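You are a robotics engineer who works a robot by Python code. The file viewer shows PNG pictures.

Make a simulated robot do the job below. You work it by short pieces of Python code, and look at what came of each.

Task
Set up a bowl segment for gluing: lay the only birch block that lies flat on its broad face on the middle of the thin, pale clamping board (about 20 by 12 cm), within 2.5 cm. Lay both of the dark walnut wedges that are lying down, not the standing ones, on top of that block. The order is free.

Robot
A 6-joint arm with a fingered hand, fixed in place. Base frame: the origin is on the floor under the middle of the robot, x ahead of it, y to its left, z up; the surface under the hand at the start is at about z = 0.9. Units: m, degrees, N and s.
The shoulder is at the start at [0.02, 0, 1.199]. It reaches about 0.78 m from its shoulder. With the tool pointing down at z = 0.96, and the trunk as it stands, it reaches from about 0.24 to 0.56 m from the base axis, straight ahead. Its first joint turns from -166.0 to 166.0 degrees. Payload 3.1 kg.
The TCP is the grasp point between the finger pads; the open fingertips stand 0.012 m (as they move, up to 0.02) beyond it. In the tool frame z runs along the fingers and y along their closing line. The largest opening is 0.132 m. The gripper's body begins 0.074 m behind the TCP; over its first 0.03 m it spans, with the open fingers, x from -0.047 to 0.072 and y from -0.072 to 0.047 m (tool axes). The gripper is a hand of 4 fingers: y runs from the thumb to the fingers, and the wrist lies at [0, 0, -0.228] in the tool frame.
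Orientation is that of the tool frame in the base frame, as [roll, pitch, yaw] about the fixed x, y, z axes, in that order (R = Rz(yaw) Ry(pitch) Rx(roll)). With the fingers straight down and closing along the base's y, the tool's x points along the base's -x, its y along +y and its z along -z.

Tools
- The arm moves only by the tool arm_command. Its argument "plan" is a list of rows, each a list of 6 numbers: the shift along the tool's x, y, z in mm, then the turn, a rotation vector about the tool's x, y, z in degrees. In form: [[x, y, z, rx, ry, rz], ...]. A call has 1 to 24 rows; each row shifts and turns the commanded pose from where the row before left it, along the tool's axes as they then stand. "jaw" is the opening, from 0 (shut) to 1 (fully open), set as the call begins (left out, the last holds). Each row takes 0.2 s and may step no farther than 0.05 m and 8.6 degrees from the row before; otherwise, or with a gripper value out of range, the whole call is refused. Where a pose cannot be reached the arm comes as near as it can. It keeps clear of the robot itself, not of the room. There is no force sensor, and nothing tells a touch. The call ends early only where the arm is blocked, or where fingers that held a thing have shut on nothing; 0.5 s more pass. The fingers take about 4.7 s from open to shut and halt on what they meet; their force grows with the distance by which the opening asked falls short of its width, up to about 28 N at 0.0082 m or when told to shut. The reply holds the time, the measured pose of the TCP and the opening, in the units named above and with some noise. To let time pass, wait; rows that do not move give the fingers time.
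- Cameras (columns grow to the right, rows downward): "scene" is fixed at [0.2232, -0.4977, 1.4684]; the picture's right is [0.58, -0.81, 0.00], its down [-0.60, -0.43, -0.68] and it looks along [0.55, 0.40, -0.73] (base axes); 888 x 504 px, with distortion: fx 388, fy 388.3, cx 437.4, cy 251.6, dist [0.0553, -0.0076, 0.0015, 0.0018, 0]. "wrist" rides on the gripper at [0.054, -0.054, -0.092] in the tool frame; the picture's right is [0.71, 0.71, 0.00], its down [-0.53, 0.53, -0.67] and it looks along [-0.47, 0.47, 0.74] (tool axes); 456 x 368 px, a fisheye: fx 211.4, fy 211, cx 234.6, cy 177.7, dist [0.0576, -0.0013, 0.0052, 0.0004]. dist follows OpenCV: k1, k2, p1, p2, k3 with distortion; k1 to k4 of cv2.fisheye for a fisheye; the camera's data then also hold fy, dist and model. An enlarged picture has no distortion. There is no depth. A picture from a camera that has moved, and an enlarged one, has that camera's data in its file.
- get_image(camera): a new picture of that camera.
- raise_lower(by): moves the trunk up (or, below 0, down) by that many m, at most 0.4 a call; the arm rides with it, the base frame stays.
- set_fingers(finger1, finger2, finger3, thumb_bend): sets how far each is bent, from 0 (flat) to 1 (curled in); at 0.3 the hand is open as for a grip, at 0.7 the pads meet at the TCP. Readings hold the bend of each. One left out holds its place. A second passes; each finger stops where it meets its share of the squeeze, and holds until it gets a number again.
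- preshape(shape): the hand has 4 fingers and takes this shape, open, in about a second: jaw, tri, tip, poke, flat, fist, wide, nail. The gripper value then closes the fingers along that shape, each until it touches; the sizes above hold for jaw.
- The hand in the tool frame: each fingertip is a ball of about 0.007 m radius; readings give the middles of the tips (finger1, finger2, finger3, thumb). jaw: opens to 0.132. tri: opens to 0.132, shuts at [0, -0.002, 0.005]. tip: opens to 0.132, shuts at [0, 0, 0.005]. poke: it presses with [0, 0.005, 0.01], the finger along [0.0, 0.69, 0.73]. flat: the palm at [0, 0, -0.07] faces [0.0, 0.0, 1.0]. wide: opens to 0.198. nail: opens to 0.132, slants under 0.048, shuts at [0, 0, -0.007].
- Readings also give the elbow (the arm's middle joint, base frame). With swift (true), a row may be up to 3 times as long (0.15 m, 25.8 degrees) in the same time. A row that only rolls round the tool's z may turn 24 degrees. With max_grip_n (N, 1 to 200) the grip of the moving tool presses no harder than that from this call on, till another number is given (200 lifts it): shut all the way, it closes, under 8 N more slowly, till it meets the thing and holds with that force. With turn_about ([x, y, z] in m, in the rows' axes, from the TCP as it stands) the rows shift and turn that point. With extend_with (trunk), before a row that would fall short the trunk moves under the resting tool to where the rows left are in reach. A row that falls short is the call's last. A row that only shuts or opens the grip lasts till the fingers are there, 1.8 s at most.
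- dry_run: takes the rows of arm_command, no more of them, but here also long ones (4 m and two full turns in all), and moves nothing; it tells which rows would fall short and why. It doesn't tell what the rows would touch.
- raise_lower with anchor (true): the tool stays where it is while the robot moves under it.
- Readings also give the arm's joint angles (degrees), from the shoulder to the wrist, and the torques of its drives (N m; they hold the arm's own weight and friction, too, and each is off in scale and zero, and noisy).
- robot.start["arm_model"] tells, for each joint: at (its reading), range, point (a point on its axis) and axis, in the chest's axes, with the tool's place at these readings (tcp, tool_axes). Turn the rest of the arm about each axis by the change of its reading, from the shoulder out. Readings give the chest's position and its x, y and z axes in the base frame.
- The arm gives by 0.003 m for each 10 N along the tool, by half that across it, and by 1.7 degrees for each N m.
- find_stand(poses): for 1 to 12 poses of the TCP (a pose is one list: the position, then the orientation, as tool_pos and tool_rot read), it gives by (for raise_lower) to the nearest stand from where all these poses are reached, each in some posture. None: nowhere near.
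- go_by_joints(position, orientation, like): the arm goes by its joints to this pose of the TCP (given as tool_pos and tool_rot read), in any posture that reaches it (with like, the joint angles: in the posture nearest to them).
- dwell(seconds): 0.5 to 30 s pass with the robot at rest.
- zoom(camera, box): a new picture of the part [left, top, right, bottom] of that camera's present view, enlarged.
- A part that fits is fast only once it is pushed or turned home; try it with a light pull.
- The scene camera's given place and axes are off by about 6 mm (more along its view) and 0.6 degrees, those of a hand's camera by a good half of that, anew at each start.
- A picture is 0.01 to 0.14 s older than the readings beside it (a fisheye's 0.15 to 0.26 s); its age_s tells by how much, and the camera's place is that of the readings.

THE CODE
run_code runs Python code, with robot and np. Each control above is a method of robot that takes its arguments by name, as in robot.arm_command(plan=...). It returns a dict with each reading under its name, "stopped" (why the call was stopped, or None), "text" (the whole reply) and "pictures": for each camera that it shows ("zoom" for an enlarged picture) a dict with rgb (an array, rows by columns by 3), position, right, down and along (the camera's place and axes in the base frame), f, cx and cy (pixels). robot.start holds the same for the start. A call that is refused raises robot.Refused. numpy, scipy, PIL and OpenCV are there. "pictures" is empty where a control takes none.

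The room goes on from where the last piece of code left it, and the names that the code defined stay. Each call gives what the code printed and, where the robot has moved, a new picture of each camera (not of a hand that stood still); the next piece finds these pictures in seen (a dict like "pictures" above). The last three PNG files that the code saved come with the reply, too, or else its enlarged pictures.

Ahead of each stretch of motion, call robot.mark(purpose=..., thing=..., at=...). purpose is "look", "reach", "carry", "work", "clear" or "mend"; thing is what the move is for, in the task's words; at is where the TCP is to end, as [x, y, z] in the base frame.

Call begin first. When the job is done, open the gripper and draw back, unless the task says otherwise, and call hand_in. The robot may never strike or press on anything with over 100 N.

Request:
begin()

```text
The code runs in /workdir/runs/start0.
t: 0.0
tool_pos: [0.4009, 0.0279, 1.1327]
tool_rot: [-179.9, -0.1, 180.0]
width: 0.1318
shape: jaw
bend: [0.3, 0.3, 0.3, 0.3]
fingertips: [[0.0722, 0.0, 0.0051], [-0.0002, 0.0719, 0.0043], [-0.0719, 0.0001, 0.0051], [-0.0004, -0.0729, 0.0044]]
joint angles: [-4.2, 19.3, 0.0, 96.0, 0.0, 64.7, -85.8]
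joint torques: [0.28, -7.75, -0.95, -3.69, -0.08, -0.02, 0.05]
elbow: [0.1418, 0.0103, 1.4494]
trunk travel left (down, up): [-0.323, 0.063]
chest position: [0.0019, 0.0003, 1.1965]
chest axes: [[1.0, -0.0002, -0.001], [0.0002, 1.0, -0.0008], [0.001, 0.0008, 1.0]]
at 0 s; pictures: scene, wrist
```

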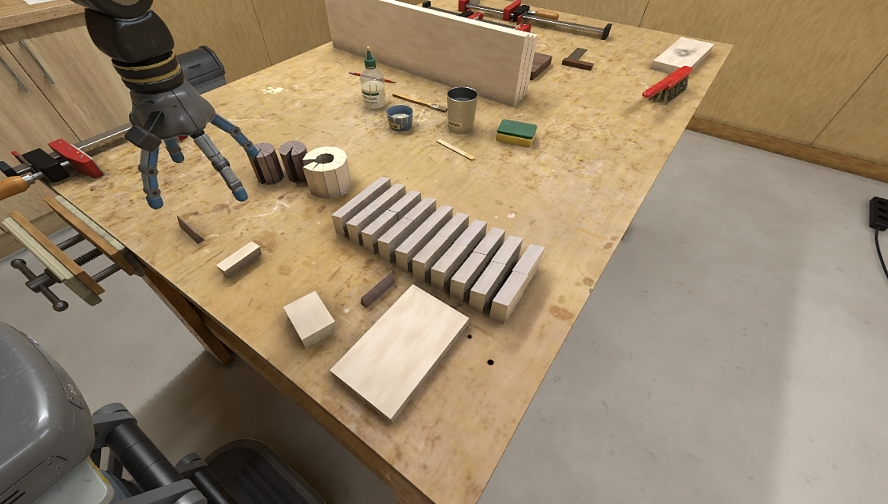

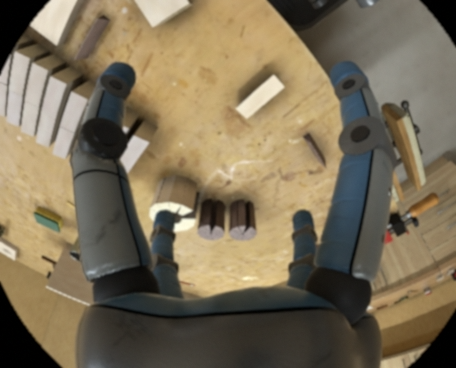

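```python
from PIL import Image
import cv2
print(robot.start.keys())
print(robot.start['arm_model'])
for k,p in robot.start['pictures'].items():
    print(k,{a:b for a,b in p.items() if a!='rgb'})
Z={}
for n,b in dict(a=[160,190,310,290],b=[270,260,420,360],c=[310,270,490,430]).items():
    r=robot.zoom(camera='scene',box=b)
    p=r['pictures']['zoom'];Z[n]=p
    print({a:b for a,b in p.items() if a!='rgb'},p['rgb'].shape)
    Image.fromarray(p['rgb']).save(f'z{n}.png')
```

```text
dict_keys(['stopped', 'text', 't', 'tool_pos', 'tool_rot', 'width', 'shape', 'bend', 'fingertips', 'joint angles', 'joint torques', 'elbow', 'trunk travel left (down, up)', 'chest position', 'chest axes', 'pictures', 'arm_model'])
{'at': [-4.2, 19.26, 0.0, 96.02, -0.01, 64.72, -85.79], 'range': [[-164.0, 164.0], [-84.0, 118.0], [0.0, 0.0], [2.0, 147.0], [-164.0, 164.0], [-115.0, 115.0], [-172.0, 172.0]], 'point': [[0.0189, -0.0008, -0.1504], [0.0188, -0.001, 0.0007], [0.0458, 0.001, 0.0785], [0.1405, 0.0078, 0.2491], [0.2328, 0.0146, 0.2426], [0.3987, 0.0268, 0.1643], [0.3987, 0.0268, 0.0943]], 'axis': [[0.001, 0.0008, -1.0], [-0.0732, 0.9973, 0.0007], [0.0, 0.0, 0.0], [-0.0732, 0.9973, 0.0007], [0.9023, 0.0665, -0.426], [-0.0732, 0.9973, 0.0006], [0.0011, 0.0007, -1.0]], 'slides': [False, False, False, False, False, False, False], 'tcp': [0.3989, 0.027, -0.0636], 'tool_axes': [[-1.0, 0.0001, -0.0011], [0.0001, 1.0, 0.0007], [0.0011, 0.0007, -1.0]]}
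scene {'position': array([ 0.2232, -0.4977,  1.4684]), 'right': array([ 0.5838, -0.8119,  0.    ]), 'down': array([-0.5964, -0.4288, -0.6786]), 'along': array([ 0.551 ,  0.3961, -0.7345]), 'f': 388.0, 'cx': 437.4, 'cy': 251.6, 'fy': 388.3, 'dist': array([ 0.0553, -0.0076,  0.0015,  0.0018,  0.    ]), 'model': 'radial', 'age_s': 0.079}
wrist {'position': array([ 0.3466, -0.0245,  1.2236]), 'right': array([-7.067e-01,  7.075e-01, -3.000e-04]), 'down': array([0.5269, 0.5265, 0.6673]), 'along': array([ 0.4723,  0.4713, -0.7448]), 'f': 211.4, 'cx': 234.6, 'cy': 177.7, 'fy': 211.0, 'dist': array([ 0.0576, -0.0013,  0.0052,  0.0004]), 'model': 'fisheye', 'age_s': 0.18}
{'position': array([ 0.2232, -0.4977,  1.4684]), 'right': array([ 0.5838, -0.8119,  0.    ]), 'down': array([-0.5964, -0.4288, -0.6786]), 'along': array([ 0.551 ,  0.3961, -0.7345]), 'f': 1969.9, 'cx': 1455.0, 'cy': 311.2, 'age_s': 0.079} (505, 888, 3)
{'position': array([ 0.2232, -0.4977,  1.4684]), 'right': array([ 0.5838, -0.8119,  0.    ]), 'down': array([-0.5964, -0.4288, -0.6786]), 'along': array([ 0.551 ,  0.3961, -0.7345]), 'f': 1968.4, 'cx': 909.4, 'cy': -41.9, 'age_s': 0.079} (505, 888, 3)
{'position': array([ 0.2232, -0.4977,  1.4684]), 'right': array([ 0.5838, -0.8119,  0.    ]), 'down': array([-0.5964, -0.4288, -0.6786]), 'along': array([ 0.551 ,  0.3961, -0.7345]), 'f': 1242.1, 'cx': 562.9, 'cy': -58.6, 'age_s': 0.079} (505, 888, 3)
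at 0 s; pictures: za.png, zb.png, zc.png
```

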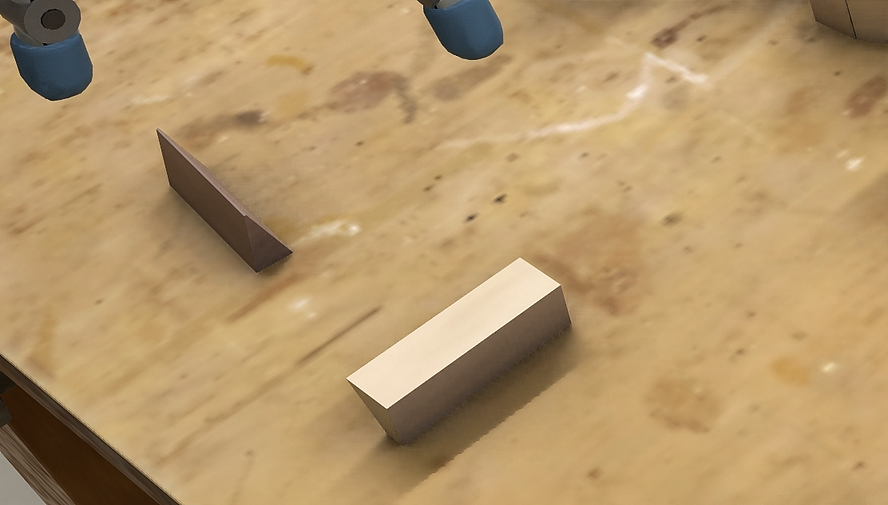

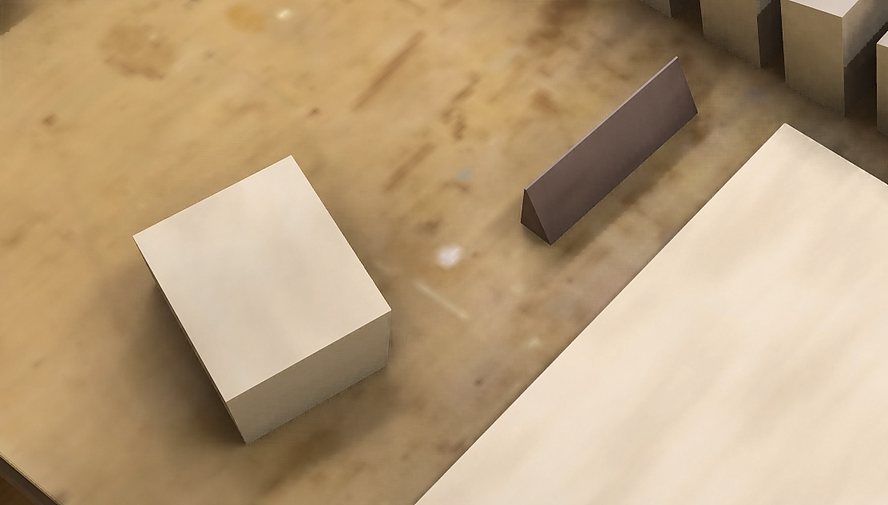

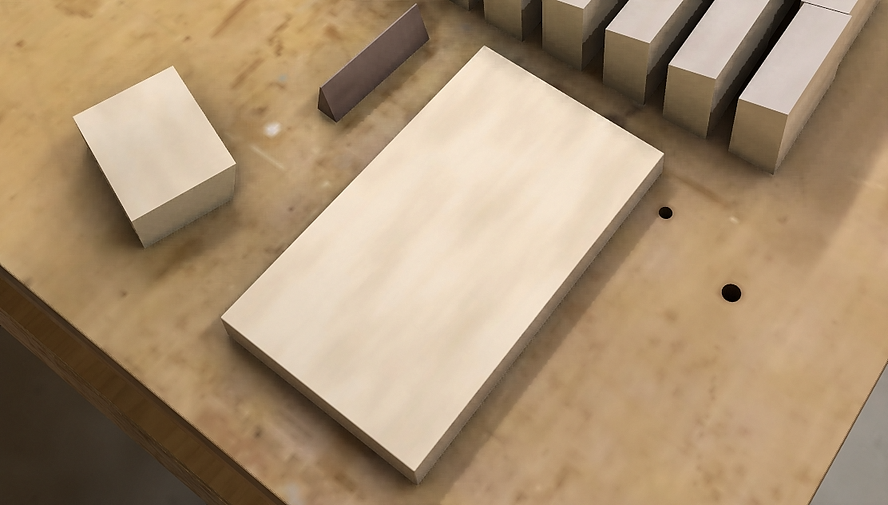

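```python
for n,b in dict(d=[165,208,217,250],e=[350,265,410,315],f=[275,283,345,353]).items():
    r=robot.zoom(camera='scene',box=b)
    p=r['pictures']['zoom'];Z[n]=p
    print({a:b for a,b in p.items() if a in('f','cx','cy')},p['rgb'].shape)
    Image.fromarray(p['rgb']).save(f'z{n}.png')
```

```text
{'f': 4730.8, 'cx': 3396.0, 'cy': 525.6} (505, 888, 3)
{'f': 3927.4, 'cx': 1024.0, 'cy': -135.0} (505, 888, 3)
{'f': 2816.0, 'cx': 1362.2, 'cy': -225.5} (505, 888, 3)
at 0 s; pictures: zd.png, ze.png, zf.png
```

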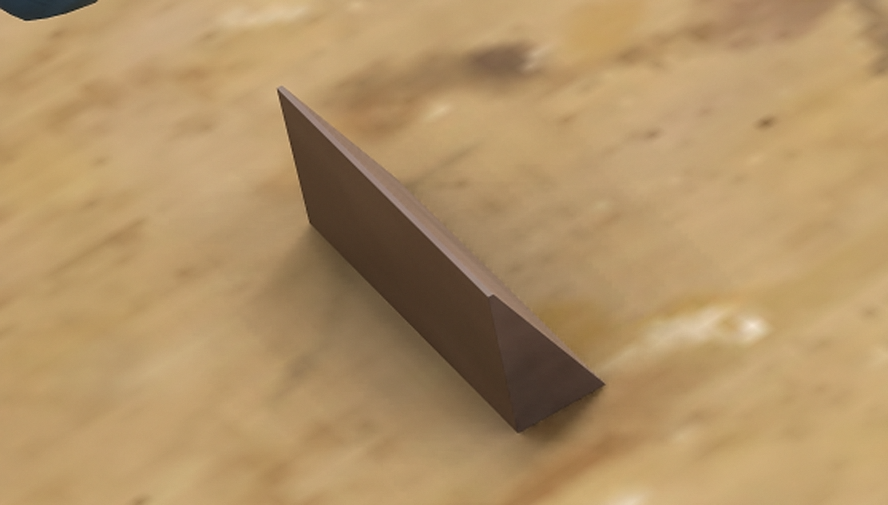

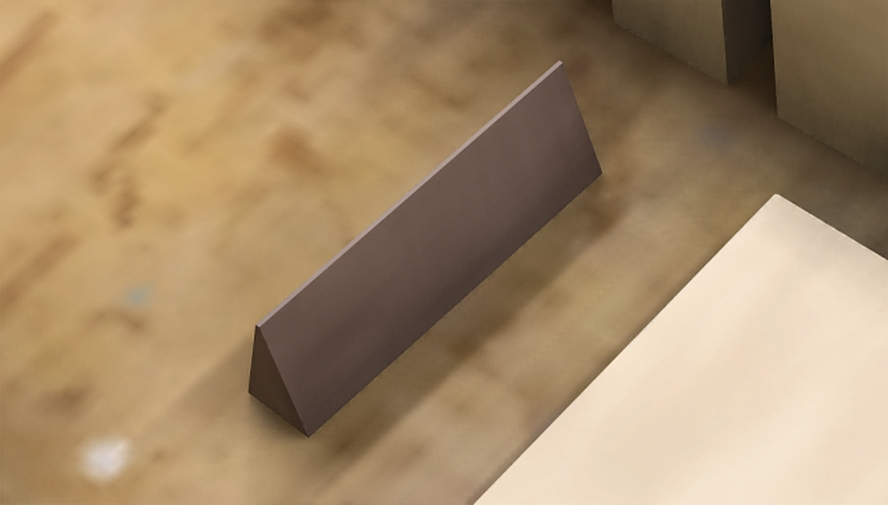

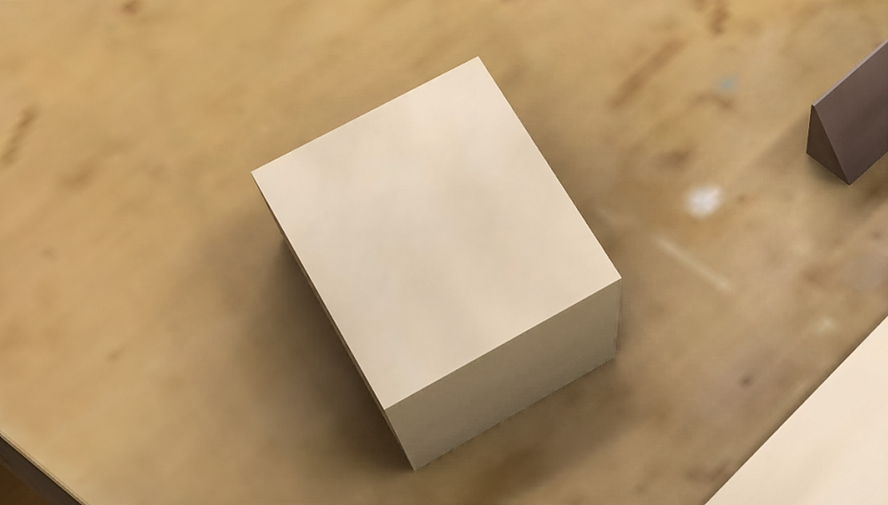

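```python
for n,b in dict(g=[225,65,345,175],h=[55,0,205,80],i=[130,160,290,260]).items():
    r=robot.zoom(camera='wrist',box=b)
    p=r['pictures']['zoom'];Z[n]=p
    print({a:b for a,b in p.items() if a!='rgb'},p['rgb'].shape)
    Image.fromarray(p['rgb']).save(f'z{n}.png')
```

```text
{'position': array([ 0.3466, -0.0245,  1.2236]), 'right': array([-7.067e-01,  7.075e-01, -3.000e-04]), 'down': array([0.5269, 0.5265, 0.6673]), 'along': array([ 0.4723,  0.4713, -0.7448]), 'f': 681.9, 'cx': 33.6, 'cy': 448.1, 'age_s': 0.18} (456, 456, 3)
{'position': array([ 0.3466, -0.0245,  1.2236]), 'right': array([-7.067e-01,  7.075e-01, -3.000e-04]), 'down': array([0.5269, 0.5265, 0.6673]), 'along': array([ 0.4723,  0.4713, -0.7448]), 'f': 357.6, 'cx': 509.4, 'cy': 568.9, 'age_s': 0.18} (456, 456, 3)
{'position': array([ 0.3466, -0.0245,  1.2236]), 'right': array([-7.067e-01,  7.075e-01, -3.000e-04]), 'down': array([0.5269, 0.5265, 0.6673]), 'along': array([ 0.4723,  0.4713, -0.7448]), 'f': 545.5, 'cx': 303.6, 'cy': 132.8, 'age_s': 0.18} (456, 456, 3)
at 0 s; pictures: zg.png, zh.png, zi.png
```

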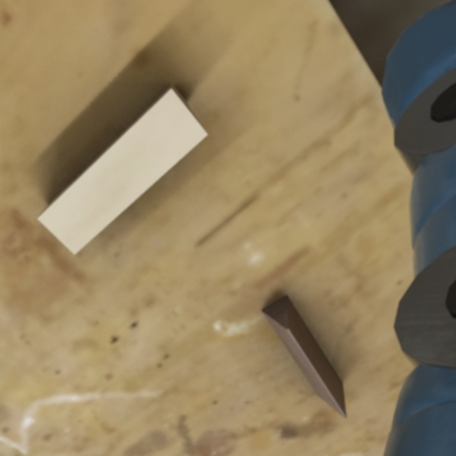

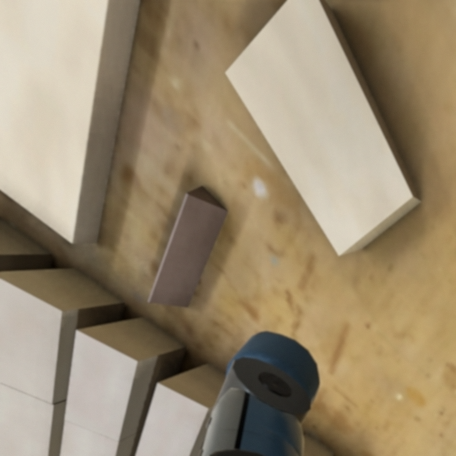

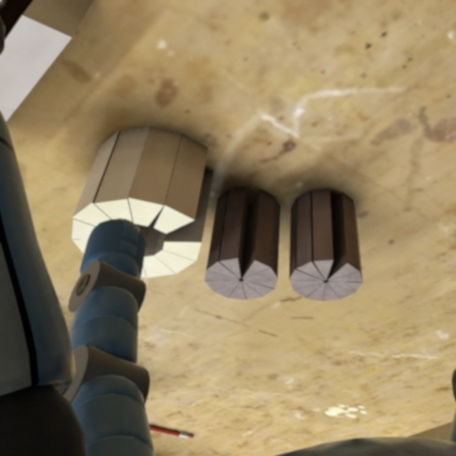

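```python
np.set_printoptions(precision=4,suppress=True)
def ray(p,u,v):
    if 'dist' in p:
        K=np.array([[p['f'],0,p['cx']],[0,p['fy'],p['cy']],[0,0,1]])
        pt=np.array([[[u,v]]],float)
        if p['model']=='fisheye': x,y=cv2.fisheye.undistortPoints(pt,K,np.array(p['dist']))[0,0]
        else: x,y=cv2.undistortPoints(pt,K,np.array(p['dist']))[0,0]
    else: x,y=(u-p['cx'])/p['f'],(v-p['cy'])/p['f']
    d=p['right']*x+p['down']*y+p['along']
    return np.array(p['position']),d/np.linalg.norm(d)
def onz(p,u,v,z):
    o,d=ray(p,u,v);return o+d*(z-o[2])/d[2]
def tri(*obs):
    A=np.zeros((3,3));b=np.zeros(3);R=[ray(*o) for o in obs]
    for o,d in R:
        M=np.eye(3)-np.outer(d,d);A+=M;b+=M@o
    X=np.linalg.solve(A,b)
    return X,[round(float(np.linalg.norm(np.cross(X-o,d))),4) for o,d in R]
pairs={
'edgeblk1':(('a',347,379),('g',207,134)),
'edgeblk2':(('a',387,408),('g',172,88)),
'edgeblk3':(('a',561,286),('g',38,218)),
'edgeblk4':(('a',520,258),('g',76,254)),
'w1 base near-l':(('d',518,432),('g',287,294)),
'w1 base near-r':(('d',605,384),('g',262,310)),
'w1 top near':(('d',492,295),('g',288,329)),
'w1 top far':(('d',280,88),('g',346,417)),
'w2 top near':(('e',258,326),('h',187,193)),
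'w2 top far':(('e',560,62),('h',148,302)),
'w2 base near l':(('e',248,392),('h',227,210)),
'w2 base near r':(('e',308,437),('h',203,186)),
'spot':(('e',105,459),('h',260,187)),
'blk TL':(('f',251,173),('h',419,202)),
'blk TR':(('f',478,57),('h',339,255)),
'blk BR':(('f',621,278),('h',226,72)),
'board':(('e',776,194),('h',74,243)),
'dot':(('a',500,199),('g',114,339)),
'dot2':(('a',471,217),('g',134,325)),
}
for k,(a,b) in pairs.items():
    print(k,*tri((Z[a[0]],*a[1:]),(Z[b[0]],*b[1:])))
```

```text
edgeblk1 [0.3616 0.0839 0.943 ] [0.0018, 0.0018]
edgeblk2 [0.3616 0.0611 0.9427] [0.0022, 0.0022]
edgeblk3 [0.4341 0.0625 0.94  ] [0.0027, 0.0027]
edgeblk4 [0.4336 0.0857 0.9412] [0.0029, 0.0029]
w1 base near-l [0.3782 0.1798 0.9253] [0.0015, 0.0015]
w1 base near-r [0.3923 0.1795 0.9243] [0.002, 0.002]
w1 top near [0.3852 0.1785 0.9508] [0.0018, 0.0018]
w1 top far [0.3898 0.2364 0.9608] [0.0011, 0.0011]
w2 top near [ 0.4602 -0.1685  0.9359] [0.0029, 0.0029]
w2 top far [ 0.5335 -0.1726  0.9358] [0.0026, 0.0026]
w2 base near l [ 0.4603 -0.1612  0.911 ] [0.0027, 0.0027]
w2 base near r [ 0.4599 -0.1753  0.91  ] [0.0028, 0.0028]
spot [ 0.4361 -0.1507  0.9106] [0.0029, 0.0029]
blk TL [ 0.372  -0.0754  0.9341] [0.0031, 0.0031]
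blk TR [ 0.424  -0.0956  0.9373] [0.0028, 0.0028]
blk BR [ 0.401  -0.1663  0.9363] [0.0028, 0.0028]
board [ 0.5377 -0.2167  0.9262] [0.0031, 0.0031]
dot [0.4582 0.1433 0.92  ] [0.0028, 0.0028]
dot2 [0.4451 0.1438 0.9204] [0.0027, 0.0027]
at 0 s; pictures: none, as the robot has not moved
```

```python
from scipy.spatial.transform import Rotation as Rot
from scipy.optimize import least_squares
def Rof(r): return Rot.from_euler('xyz',r,degrees=True).as_matrix()
def proj(p,X):
    X=np.atleast_2d(X)-p['position']
    c=np.stack([X@p['right'],X@p['down'],X@p['along']],-1)
    return np.stack([c[:,0]/c[:,2]*p['f']+p['cx'],c[:,1]/c[:,2]*p['f']+p['cy']],-1),c[:,2]
X0,X1,Y0,Y1,RES=0.28,0.80,-0.45,0.40,0.0005
gx,gy=np.meshgrid(np.arange(X0,X1,RES),np.arange(Y0,Y1,RES),indexing='ij')
def ortho(ps,z):
    P=np.stack([gx.ravel(),gy.ravel(),np.full(gx.size,z)],-1)
    out=np.zeros(gx.shape+(3,),np.uint8);best=np.zeros(gx.shape)
    for p in ps:
        uv,d=proj(p,P);h,w=p['rgb'].shape[:2]
        u=uv[:,0].reshape(gx.shape).astype('f4');v=uv[:,1].reshape(gx.shape).astype('f4')
        s=np.minimum(np.minimum(u,w-1-u),np.minimum(v,h-1-v))*(d.reshape(gx.shape)>0)
        im=cv2.remap(p['rgb'],u,v,cv2.INTER_LINEAR);m=s>best
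        out[m]=im[m];best[m]=s[m]
    return out
def zm(c,b): return robot.zoom(camera=c,box=[int(x) for x in b])['pictures']['zoom']
S0=[zm('scene',[u,v,u+176,v+100]) for u in (120,270,420) for v in (130,215,300,385)]
def wristset(): return [zm('wrist',[u,v,u+120,v+120]) for u in (70,168,266) for v in (10,100,180)]
W0=wristset()
oS=ortho(S0,0.905);oW=ortho(W0,0.905)
Image.fromarray(np.vstack([oS[::-1,::-1],oW[::-1,::-1]])).resize((1275,1560)).save('o.png')
print(robot.get_image(camera='scene')['text'])
```

```text
taken
at 0 s; pictures: o.png
```

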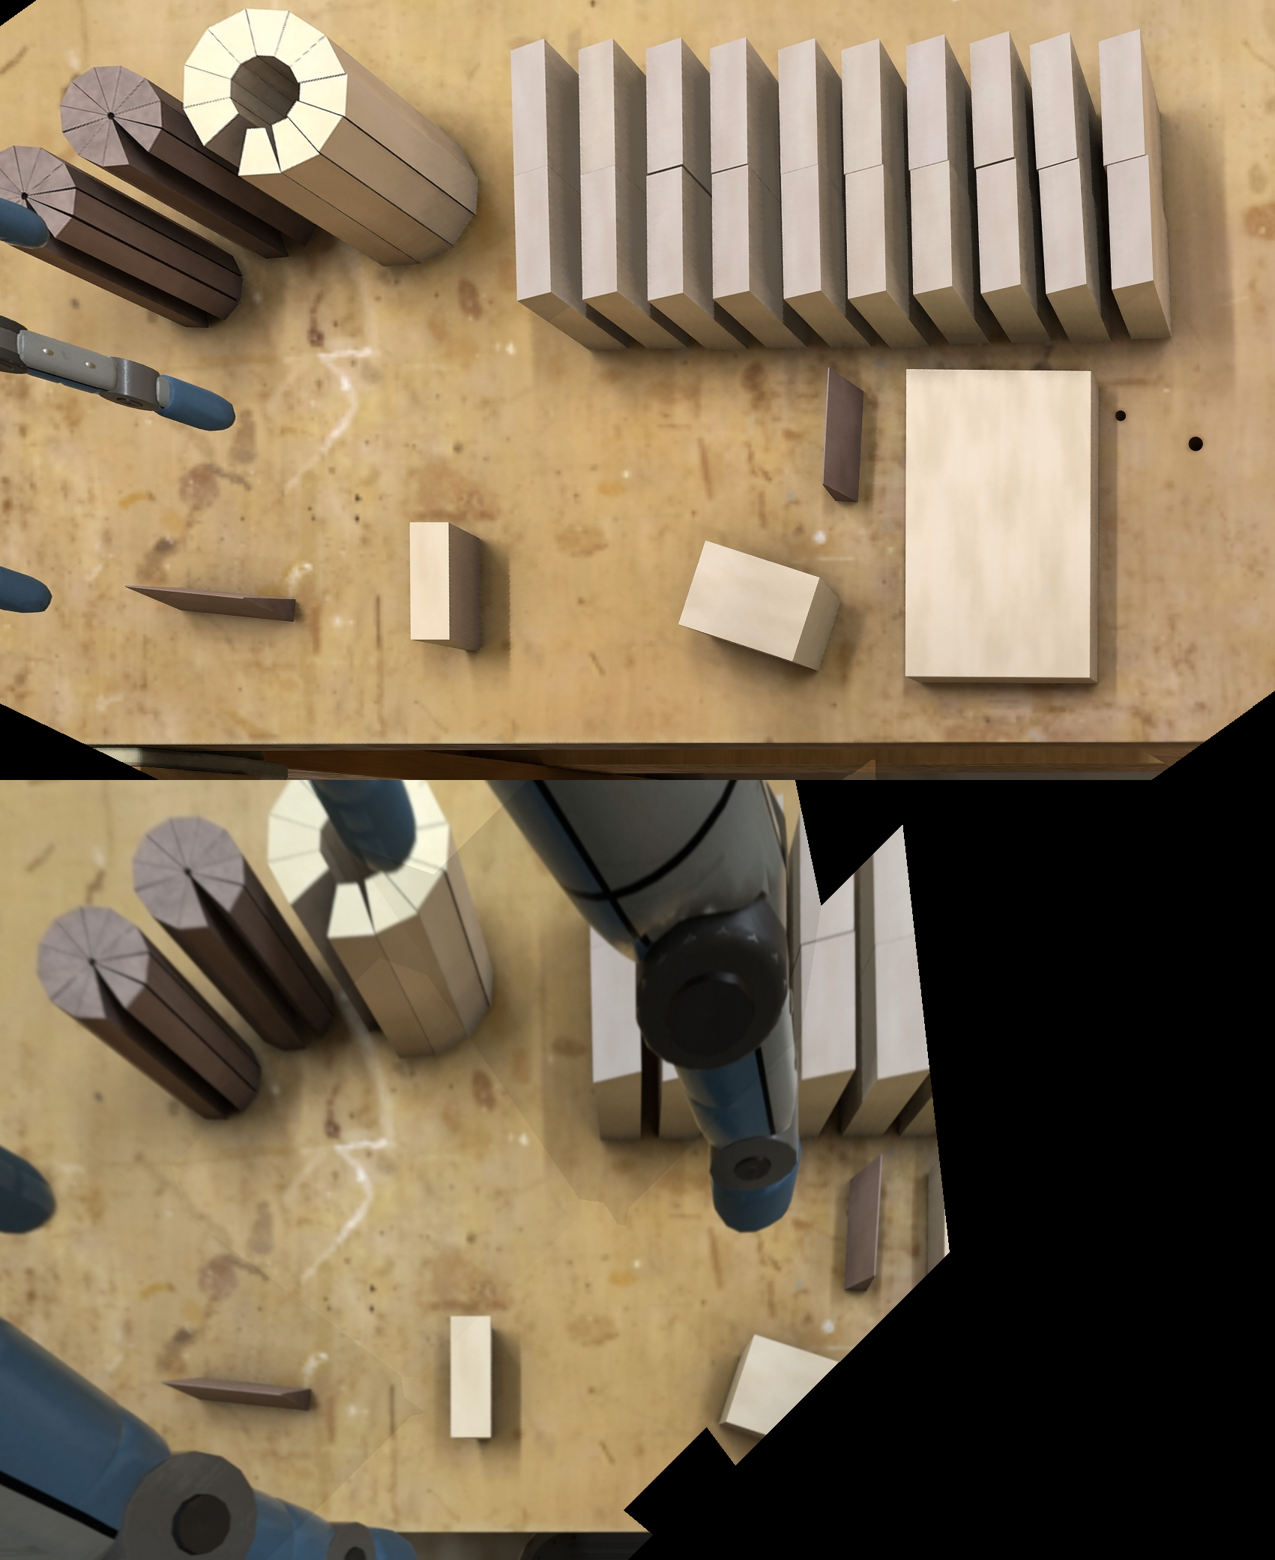

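```python
def hp(im):
    g=cv2.cvtColor(im,cv2.COLOR_RGB2GRAY).astype('f4')
    return cv2.GaussianBlur(g,(0,0),2.0)-cv2.GaussianBlur(g,(0,0),9)
def tablemask(im):
    h=cv2.cvtColor(cv2.GaussianBlur(im,(0,0),3),cv2.COLOR_RGB2HSV)
    return (h[...,0]>12)&(h[...,0]<27)&(h[...,1]>70)&(h[...,2]>125)
def match(oA,oB,z,sr=44,hw=30,step=40,th=0.75):
    A,B=hp(oA),hp(oB);mA,mB=tablemask(oA),tablemask(oB);out=[]
    for i in range(hw+sr,A.shape[0]-hw-sr,step):
        for j in range(hw+sr,A.shape[1]-hw-sr,step):
            if mB[i-hw-8:i+hw+8,j-hw-8:j+hw+8].mean()<0.97: continue
            T=B[i-hw:i+hw+1,j-hw:j+hw+1]
            r=cv2.matchTemplate(A[i-hw-sr:i+hw+sr+1,j-hw-sr:j+hw+sr+1],T,cv2.TM_CCOEFF_NORMED)
            a,b=np.unravel_index(r.argmax(),r.shape)
            if r[a,b]<th or a in(0,2*sr) or b in (0,2*sr): continue
            ia,ja=i+a-sr,j+b-sr
            if mA[ia-hw:ia+hw,ja-hw:ja+hw].mean()<0.95: continue
            da=0.5*(r[a-1,b]-r[a+1,b])/(r[a-1,b]-2*r[a,b]+r[a+1,b]);db=0.5*(r[a,b-1]-r[a,b+1])/(r[a,b-1]-2*r[a,b]+r[a,b+1])
            out.append([[X0+(ia+da)*RES,Y0+(ja+db)*RES,z],[X0+i*RES,Y0+j*RES,z]])
    return np.array(out)
def camR(p): return np.stack([p['right'],p['down'],p['along']],1)
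CAL=np.zeros(13);CAL[12]=0.905
def corr(p,x=None):
    x=CAL if x is None else x
    sc=np.linalg.norm(p['position']-S0[0]['position'])<1e-3
    e=x[:6] if sc else x[6:12]
    R=camR(p);R2=R@Rot.from_rotvec(e[3:]).as_matrix()
    q=dict(p);q['position']=p['position']+R@e[:3];q['right'],q['down'],q['along']=R2.T
    return q
def reland(p,P,x):
    q=corr(p,x);d=(P-p['position'])@np.linalg.inv(camR(p)).T@camR(q).T
    return q['position']+d*((x[12]-q['position'][2])/d[:,2])[:,None]
MS=[(W0[0],match(oS,oW,0.905))]
def solve():
    global CAL
    n=len(MS)
    def res(x):
        r=[x[:3]/[.004,.004,.007],x[3:6]/np.radians(.45),x[6:9]/.0025,x[9:12]/np.radians(.25),[(x[12]-0.9)/0.02],x[13:]/np.tile([.0004]*3+[np.radians(.07)]*3,n)]
        for k,(w,m) in enumerate(MS):
            xx=x[:13].copy();xx[6:12]+=x[13+6*k:19+6*k]
            e=(reland(S0[0],m[:,0],x)-reland(w,m[:,1],xx))[:,:2].ravel()/0.0005
            r.append(np.sign(e)*np.sqrt(np.log1p(e**2)))
        return np.concatenate(r)
    def res0(x):
        r=[x[:3]/[.004,.004,.007],x[3:6]/np.radians(.45),x[6:9]/.0025,x[9:12]/np.radians(.25),[(x[12]-0.9)/0.02]]
        for w,m in MS: r.append((reland(S0[0],m[:,0],x)-reland(w,m[:,1],x))[:,:2].ravel()/0.001)
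        return np.concatenate(r)
    x0=least_squares(res0,CAL,loss='soft_l1',x_scale=0.003).x
    s=least_squares(res,np.r_[x0,np.zeros(6*n)],x_scale=0.003)
    CAL=s.x[:13];sd=np.sqrt(np.diag(np.linalg.inv(s.jac.T@s.jac)))
    print('cal',CAL,'\nsd ',sd[:13])
    for w,m in MS:
        e=(reland(S0[0],m[:,0],CAL)-reland(w,m[:,1],CAL))[:,:2]
        print(len(m),np.median(e,0),np.median(np.abs(e),0))
solve()
for k,(a,b) in pairs.items():
    print(k,*tri((corr(Z[a[0]]),*a[1:]),(corr(Z[b[0]]),*b[1:])))
```

```text
cal [-0.0028  0.0001 -0.004  -0.008   0.0054 -0.0037 -0.0011 -0.0001  0.0004
 -0.0008  0.0029 -0.      0.9043] 
sd  [0.0033 0.0024 0.005  0.001  0.0026 0.0028 0.0023 0.0022 0.0024 0.0016
 0.0028 0.0029 0.0042]
148 [-0.      0.0001] [0.0001 0.0001]
edgeblk1 [0.3611 0.0895 0.9297] [0.0001, 0.0001]
edgeblk2 [0.3609 0.0652 0.9306] [0.0003, 0.0003]
edgeblk3 [0.4352 0.066  0.9291] [0.0001, 0.0001]
edgeblk4 [0.435  0.0906 0.9291] [0.0003, 0.0003]
w1 base near-l [0.3794 0.1948 0.9042] [0.0003, 0.0003]
w1 base near-r [0.3942 0.1944 0.9032] [0.0005, 0.0005]
w1 top near [0.387  0.1948 0.9297] [0.0004, 0.0004]
w1 top far [0.394  0.2667 0.9309] [0.0003, 0.0003]
w2 top near [ 0.4602 -0.1701  0.9302] [0.0002, 0.0002]
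w2 top far [ 0.5341 -0.174   0.9304] [0.0001, 0.0001]
w2 base near l [ 0.4604 -0.1628  0.9047] [0.0001, 0.0001]
w2 base near r [ 0.46   -0.1771  0.9037] [0.0001, 0.0001]
spot [ 0.4359 -0.1523  0.9041] [0.0003, 0.0003]
blk TL [ 0.371  -0.0761  0.9267] [0.0008, 0.0008]
blk TR [ 0.4237 -0.0965  0.9307] [0.0001, 0.0001]
blk BR [ 0.4003 -0.1681  0.9305] [0.0003, 0.0003]
board [ 0.5385 -0.2185  0.9206] [0.0004, 0.0004]
dot [0.4612 0.1519 0.9044] [0.0001, 0.0001]
dot2 [0.4479 0.153  0.9041] [0.0002, 0.0002]
at 0 s; pictures: none, as the robot has not moved
```

```python
zt=CAL[12]
f=corr(Z['f']);c=corr(Z['c'])
blk=np.array([onz(f,*uv,0.9305) for uv in [(251,173),(478,57),(621,278),(385,409)]]);print(blk,blk.mean(0))
for i in range(4):
    d=blk[(i+1)%4]-blk[i];print(np.linalg.norm(d),np.degrees(np.arctan2(d[1],d[0])))
print('bottom',onz(f,414,470,zt),onz(f,615,357,zt))
brd=np.array([onz(c,*uv,0.9206) for uv in [(485,46),(664,154),(415,471),(221,318)]]);print(brd,brd.mean(0))
for i in range(4):
    d=brd[(i+1)%4]-brd[i];print(np.linalg.norm(d),np.degrees(np.arctan2(d[1],d[0])))
print('board bottom',onz(c,417,485,zt))
print('row',onz(corr(Z['e']),727,84,zt),onz(corr(Z['e']),778,115,zt),onz(c,773,174,zt),[onz(c,786,113,z) for z in (0.95,0.96)])
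for yaw in (180,162,90,270,252):
    print(yaw,robot.find_stand(poses=[[0.386,-0.122,0.93,180,0,yaw],[0.437,-0.28,0.95,180,0,yaw],[0.497,-0.172,0.925,180,0,yaw],[0.39,0.23,0.925,180,0,yaw],[0.437,-0.28,1.05,180,0,yaw]])['text'])
Image.fromarray(zm('scene',[110,80,290,220])['rgb']).save('hand.png')
```

```text
[[ 0.3708 -0.0792  0.9305]
 [ 0.4239 -0.0964  0.9305]
 [ 0.4006 -0.1681  0.9305]
 [ 0.3477 -0.1508  0.9305]] [ 0.3857 -0.1236  0.9305]
0.055871648448108595 -17.935768871186234
0.07539763095933011 -108.04508340874834
0.055609265061768276 161.94621644328817
0.07528304641764079 72.15453260278109
bottom [ 0.3474 -0.151   0.9043] [ 0.3937 -0.1663  0.9043]
[[ 0.5388 -0.2189  0.9206]
 [ 0.5379 -0.3374  0.9206]
 [ 0.3398 -0.3365  0.9206]
 [ 0.3401 -0.2175  0.9206]] [ 0.4391 -0.2776  0.9206]
0.11855664470921082 -90.44383975795135
0.19815429106846733 179.7335462086155
0.1189799898712213 89.83791626721064
0.19873852385378374 -0.38861004595064647
board bottom [ 0.3392 -0.3364  0.9043]
row [ 0.5633 -0.187   0.9043] [ 0.563  -0.1992  0.9043] [ 0.5707 -0.386   0.9043] [array([ 0.5775, -0.3828,  0.95  ]), array([ 0.5706, -0.385 ,  0.96  ])]
180 by: 0.0
162 by: 0.0
90 by: 0.0
270 by: 0.0
252 by: None
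at 0 s; pictures: scene, wrist, hand.png
```

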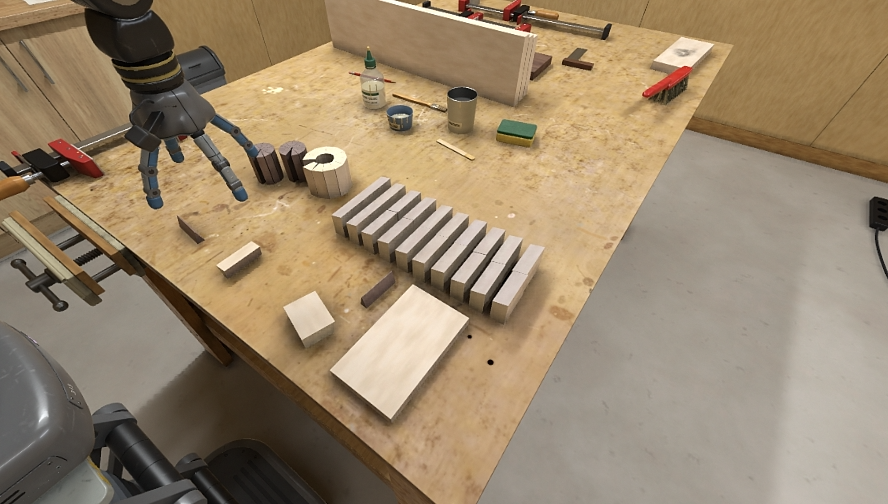

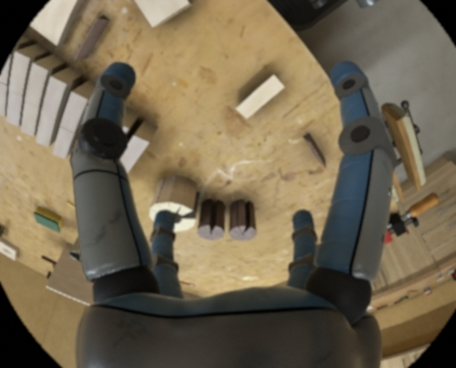

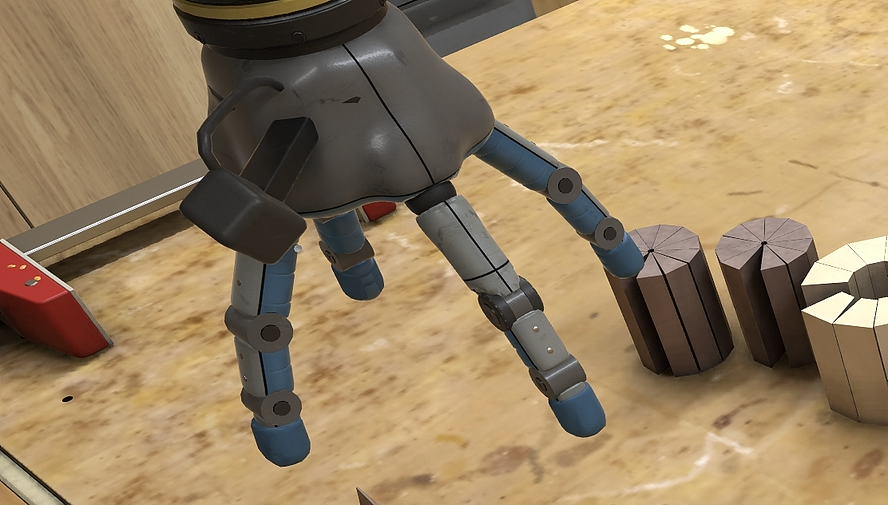

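```python
from scipy.spatial.transform import Slerp
from scipy.special import comb
cmdP=np.array(robot.start['tool_pos'],float);cmdR=Rof([180,0,180])
def mkrows(ctrl,rpy,n=None,step=0.035,dstep=7.5,rspan=(0,1)):
    # smooth Bezier path through control points, eased in and out
    C=np.array([cmdP]+[np.array(c,float) for c in ctrl]);k=len(C)-1
    t=np.linspace(0,1,400)[:,None]
    B=sum(comb(k,i)*t**i*(1-t)**(k-i)*C[i] for i in range(k+1))
    L=np.r_[0,np.cumsum(np.linalg.norm(np.diff(B,axis=0),axis=1))]
    R1=cmdR if rpy is None else (Rof(rpy) if np.ndim(rpy)==1 else rpy)
    sl=Slerp([0,1],Rot.from_matrix([cmdR,R1]))
    for m in range(n or 2,25):
        u=np.arange(1,m+1)/m
        s=0.35*u+0.65*(0.5-0.5*np.cos(np.pi*u))
        P=np.stack([np.interp(s*L[-1],L,B[:,i]) for i in range(3)],1)
        Rs=sl(np.clip((u-rspan[0])/(rspan[1]-rspan[0]),0,1)).as_matrix()
        rows=[];p,R=cmdP,cmdR
        for q,Q in zip(P,Rs):
            rows.append(np.r_[R.T@(q-p)*1000,Rot.from_matrix(R.T@Q).as_rotvec(degrees=True)]);p,R=q,Q
        rows=np.array(rows)
        if np.linalg.norm(rows[:,:3],axis=1).max()<=step*1000 and np.linalg.norm(rows[:,3:],axis=1).max()<=dstep: break
    return rows,P,Rs
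def show(r):
    for k in ('t','stopped','tool_pos','tool_rot','width','bend','fingertips','joint angles','joint torques'): print(k,r.get(k))
def move(ctrl,rpy=None,n=None,step=0.035,dstep=7.5,rspan=(0,1),**kw):
    global cmdP,cmdR,last
    rows,P,Rs=mkrows(ctrl,rpy,n,step,dstep,rspan)
    last=robot.arm_command(plan=rows.tolist(),**kw)
    cmdP,cmdR=P[-1],Rs[-1];print(len(rows),'rows; cmd',cmdP);show(last);return last
bc=blk.mean(0)
tgt=[bc[0],bc[1],0.985]
ctrl=[[bc[0],bc[1],1.08],tgt]
print(robot.dry_run(plan=mkrows(ctrl,[180,0,162])[0].tolist())['text'])
robot.mark(purpose='reach',thing='birch block lying flat on its broad face',at=[bc[0],bc[1],0.929])
move(ctrl,[180,0,162],jaw=0.78)
W1=wristset();o1=ortho(W1,0.905);MS.append((W1[0],match(oS,o1,0.905)));solve()
Z['j']=zm('wrist',[130,60,330,260]);Image.fromarray(Z['j']['rgb']).resize((912,912),Image.LANCZOS).save('zj.png')
```

```text
every row is in reach
fingertips at the last pose, as now bent (base frame): [[0.316, -0.101, 0.981], [0.407, -0.055, 0.981], [0.453, -0.146, 0.981], [0.362, -0.193, 0.981]]
9 rows; cmd [ 0.3857 -0.1236  0.985 ]
t 2.9
stopped None
tool_pos [0.3851, -0.1225, 0.9855]
tool_rot [179.8, 0.1, 162.2]
width 0.1009
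bend [0.39, 0.39, 0.39, 0.4]
fingertips [[0.0576, -0.0001, 0.0061], [0.0003, 0.0584, 0.0058], [-0.0576, -0.0003, 0.0055], [-0.0012, -0.059, 0.0042]]
joint angles [18.9, 35.6, 0.0, 105.1, 0.4, 39.1, -91.4]
joint torques [0.53, -9.15, -0.99, -2.56, -0.05, 0.06, -0.02]
cal [-0.0078  0.0007 -0.0046 -0.0087  0.0069 -0.0019  0.0024 -0.0002  0.0004
  0.0002  0.0016  0.0013  0.9054] 
sd  [0.0022 0.0021 0.0026 0.0009 0.0025 0.0025 0.0018 0.0019 0.0021 0.0012
 0.0026 0.0026 0.0025]
148 [-0.0002 -0.    ] [0.0002 0.0002]
32 [-0.0002  0.    ] [0.0002 0.0002]
at 3 s; pictures: scene, wrist, zj.png
```

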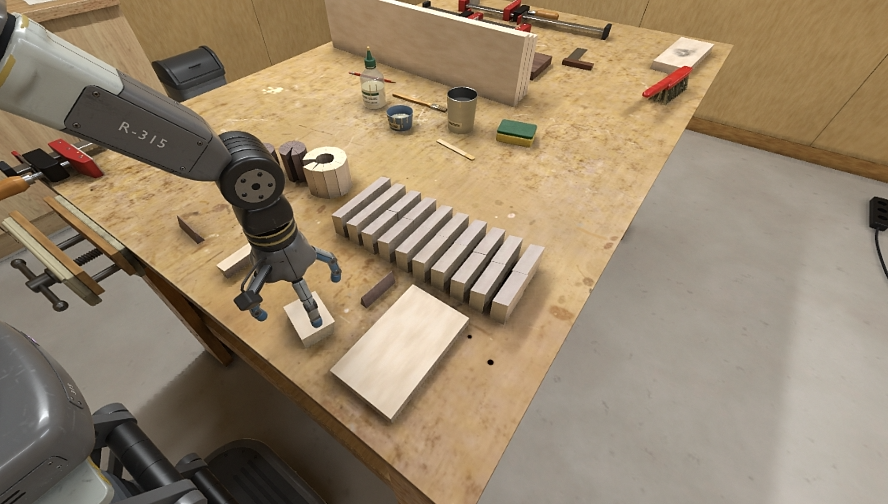

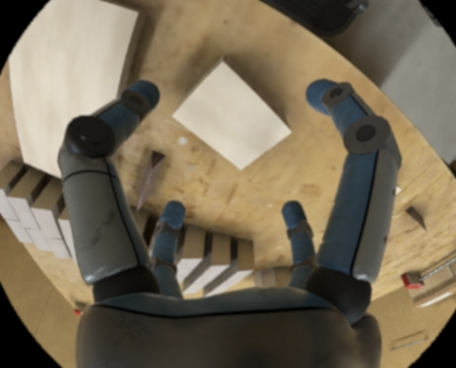

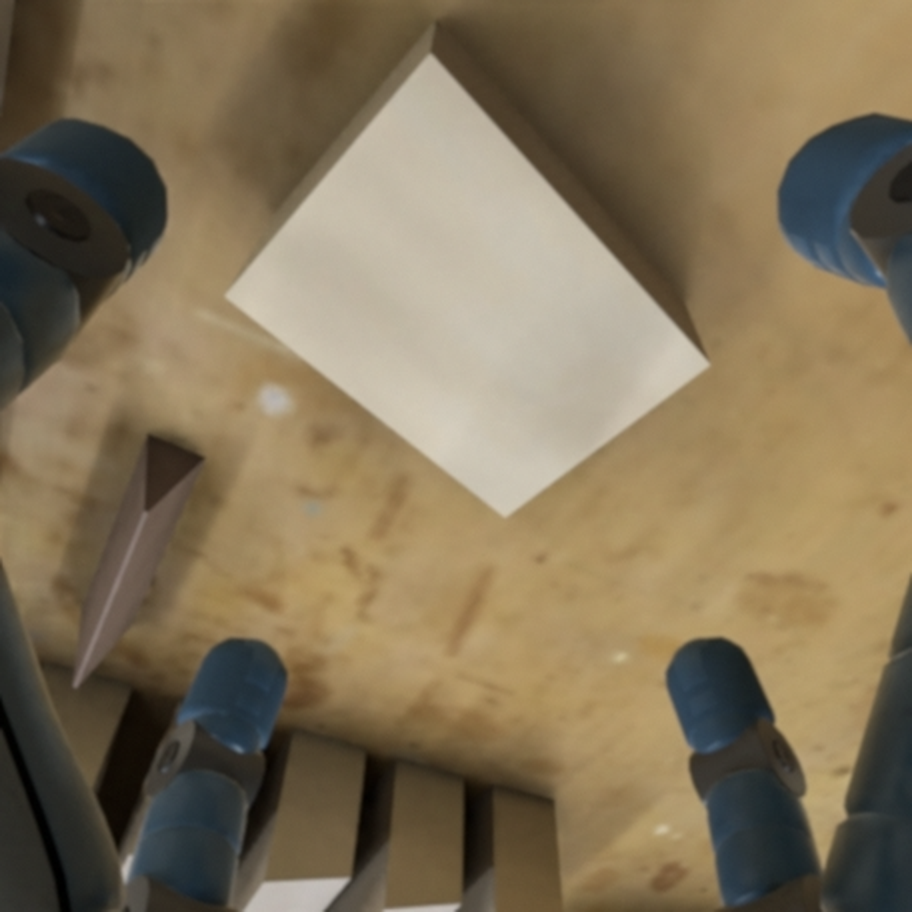

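```python
def h(u,v): return ((u+.5)/2-.5,(v+.5)/2-.5)
def meas():
    global blk,brd,zt
    zt=CAL[12]
    j=corr(Z['j']);f=corr(Z['f']);e=corr(Z['e']);c=corr(Z['c'])
    blk=[]
    for a,b in zip([(251,173),(478,57),(621,278),(385,409)],[(711,365),(506,518),(225,295),(431,52)]):
        X,r=tri((f,*a),(j,*h(*b)));print('blk',X,r);blk.append(X)
    blk=np.array(blk);print(blk.mean(0))
    for a,b in zip([(258,326),(560,62),(248,392),(308,437)],[(146,511),(75,689),(205,458),(148,434)]):
        print('w2',*tri((e,*a),(j,*h(*b))))
    brd=np.array([onz(c,*uv,zt+0.0163) for uv in [(485,46),(664,154),(415,471),(221,318)]]);print(brd,brd.mean(0))
meas()
Z['k']=zm('scene',[225,230,365,340]);Image.fromarray(Z['k']['rgb']).save('zk.png')
```

```text
blk [ 0.3682 -0.0751  0.929 ] [0.0, 0.0]
blk [ 0.4206 -0.0942  0.9314] [0.0002, 0.0002]
blk [ 0.3965 -0.1665  0.9324] [0.0002, 0.0002]
blk [ 0.3436 -0.1492  0.9325] [0.0005, 0.0005]
[ 0.3822 -0.1212  0.9313]
w2 [ 0.4563 -0.1685  0.9318] [0.0002, 0.0002]
w2 [ 0.5297 -0.1725  0.9323] [0.0002, 0.0002]
w2 [ 0.4565 -0.1611  0.9062] [0.0001, 0.0001]
w2 [ 0.4558 -0.1757  0.9059] [0.0001, 0.0001]
[[ 0.5348 -0.2169  0.9217]
 [ 0.5336 -0.3352  0.9217]
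 [ 0.3359 -0.3338  0.9217]
 [ 0.3365 -0.2151  0.9217]] [ 0.4352 -0.2752  0.9217]
at 3 s; pictures: zk.png
```

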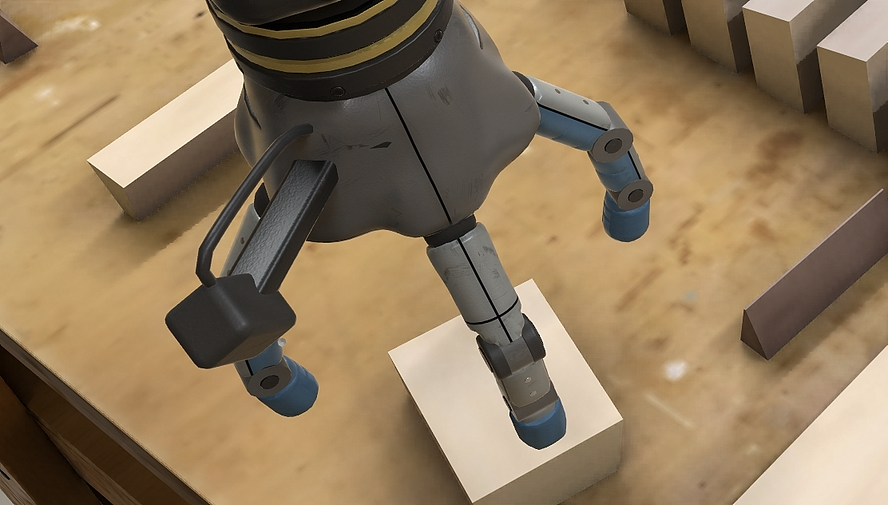

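```python
def intool(p,u,v,axis,val,r):
    o,d=ray(corr(p),u,v);R=Rof(r['tool_rot']);o=R.T@(o-np.array(r['tool_pos']));d=R.T@d
    return o+d*(val-o[axis])/d[axis]
print('finger3 joints',intool(Z['k'],612,146,1,-0.009,last),intool(Z['k'],633,195,1,-0.008,last),intool(Z['k'],626,222,1,0,last))
g=[0.3812,-0.1215,0.926]
robot.mark(purpose='reach',thing='birch block lying flat on its broad face',at=g)
move([[g[0],g[1],0.96],g],n=5)
last=robot.arm_command(plan=[[0]*6],jaw=0.3,max_grip_n=12);show(last)
Image.fromarray(zm('scene',[240,250,380,370])['rgb']).save('zk.png')
```

```text
finger3 joints [-0.0555 -0.009  -0.0446] [-0.0579 -0.008  -0.0166] [-0.055   0.      0.0042]
5 rows; cmd [ 0.3812 -0.1215  0.926 ]
t 4.4
stopped None
tool_pos [0.3807, -0.1212, 0.9286]
tool_rot [179.8, 0.1, 162.2]
width 0.1009
bend [0.39, 0.39, 0.39, 0.4]
fingertips [[0.0576, -0.0001, 0.0061], [0.0003, 0.0584, 0.0058], [-0.0576, -0.0003, 0.0055], [-0.0012, -0.059, 0.0042]]
joint angles [18.8, 43.8, 0.0, 106.1, 0.5, 29.9, -91.4]
joint torques [0.54, -8.8, -0.91, -2.57, -0.06, -0.03, -0.02]
t 6.0
stopped None
tool_pos [0.3806, -0.1213, 0.9269]
tool_rot [179.8, 0.0, 162.2]
width 0.0668
bend [0.56, 0.5, 0.55, 0.47]
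fingertips [[0.0308, -0.0006, 0.0045], [-0.0003, 0.0387, 0.0052], [-0.0323, 0.0, 0.004], [0.0, -0.045, 0.0053]]
joint angles [18.8, 43.9, 0.0, 106.0, 0.5, 29.9, -91.4]
joint torques [0.29, -9.7, -0.9, -2.46, -0.05, -0.03, 0.06]
at 6 s; pictures: scene, wrist, zk.png
```

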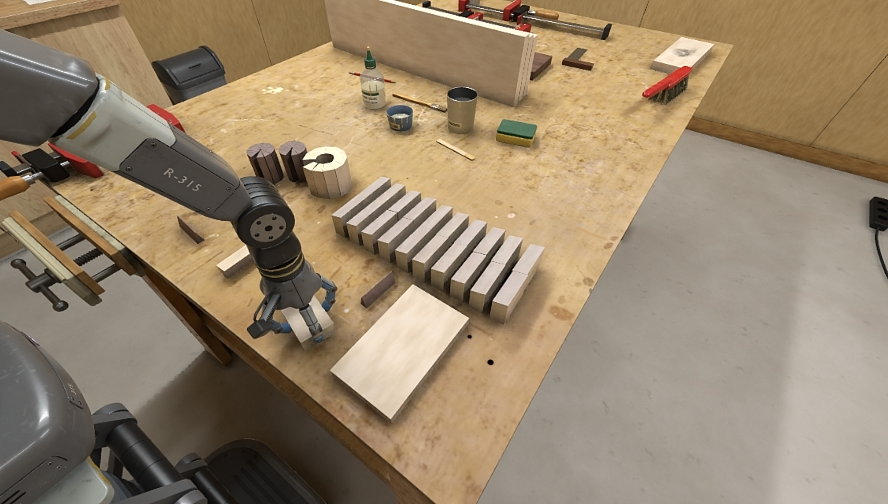

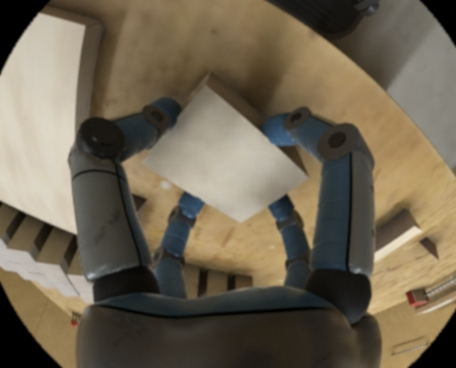

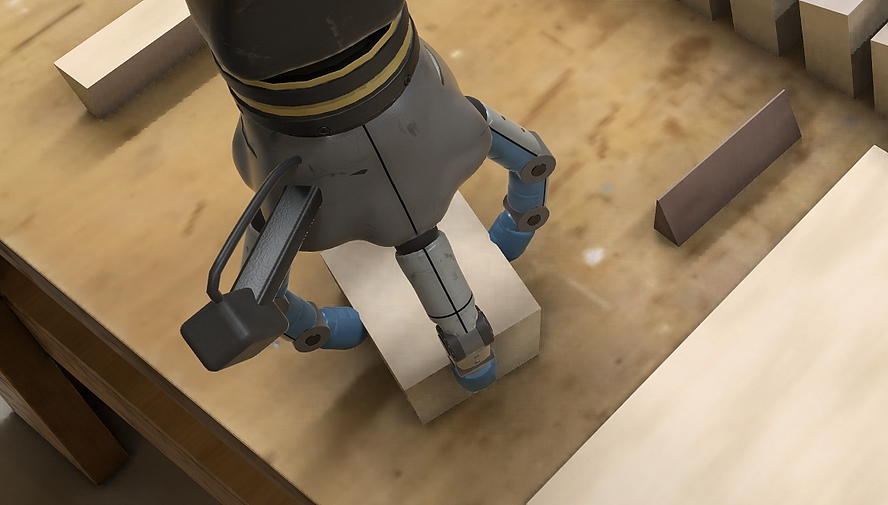

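```python
Z['l']=zm('wrist',[130,50,330,250]);Image.fromarray(Z['l']['rgb']).resize((912,912),Image.LANCZOS).save('zl.png')
print((proj(corr(Z['l']),blk)[0]+.5)*2-.5)
W2=wristset();o2=ortho(W2,0.905);m=match(oS,o2,0.905,step=24);print(len(m))
if len(m)>5: MS.append((W2[0],m));solve();meas()
```

```text
[[765.5665 623.7339]
 [498.164  782.1714]
 [116.1872 556.4517]
 [380.4586 266.9491]]
22
cal [-0.0072  0.0009 -0.0056 -0.0087  0.0068 -0.0024  0.0025 -0.0005  0.0001
  0.0001  0.0016  0.0006  0.9049] 
sd  [0.0021 0.0021 0.0025 0.0009 0.0025 0.0025 0.0017 0.0018 0.0021 0.0011
 0.0025 0.0025 0.0024]
148 [-0.0001 -0.0001] [0.0001 0.0002]
32 [-0.0001 -0.0005] [0.0002 0.0005]
22 [0.     0.0006] [0.     0.0006]
blk [ 0.3686 -0.0739  0.9265] [0.0, 0.0]
blk [ 0.4209 -0.0938  0.9303] [0.0003, 0.0003]
blk [ 0.3966 -0.1667  0.9315] [0.0002, 0.0002]
blk [ 0.3435 -0.1492  0.9314] [0.0005, 0.0005]
[ 0.3824 -0.1209  0.9299]
w2 [ 0.4565 -0.1687  0.931 ] [0.0001, 0.0001]
w2 [ 0.5301 -0.1727  0.9317] [0.0004, 0.0004]
w2 [ 0.4568 -0.1613  0.9053] [0.0, 0.0]
w2 [ 0.4561 -0.1759  0.9051] [0.0, 0.0]
[[ 0.535  -0.2174  0.9212]
 [ 0.5339 -0.3359  0.9212]
 [ 0.3358 -0.3346  0.9212]
 [ 0.3364 -0.2157  0.9212]] [ 0.4353 -0.2759  0.9212]
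at 6 s; pictures: zl.png
```

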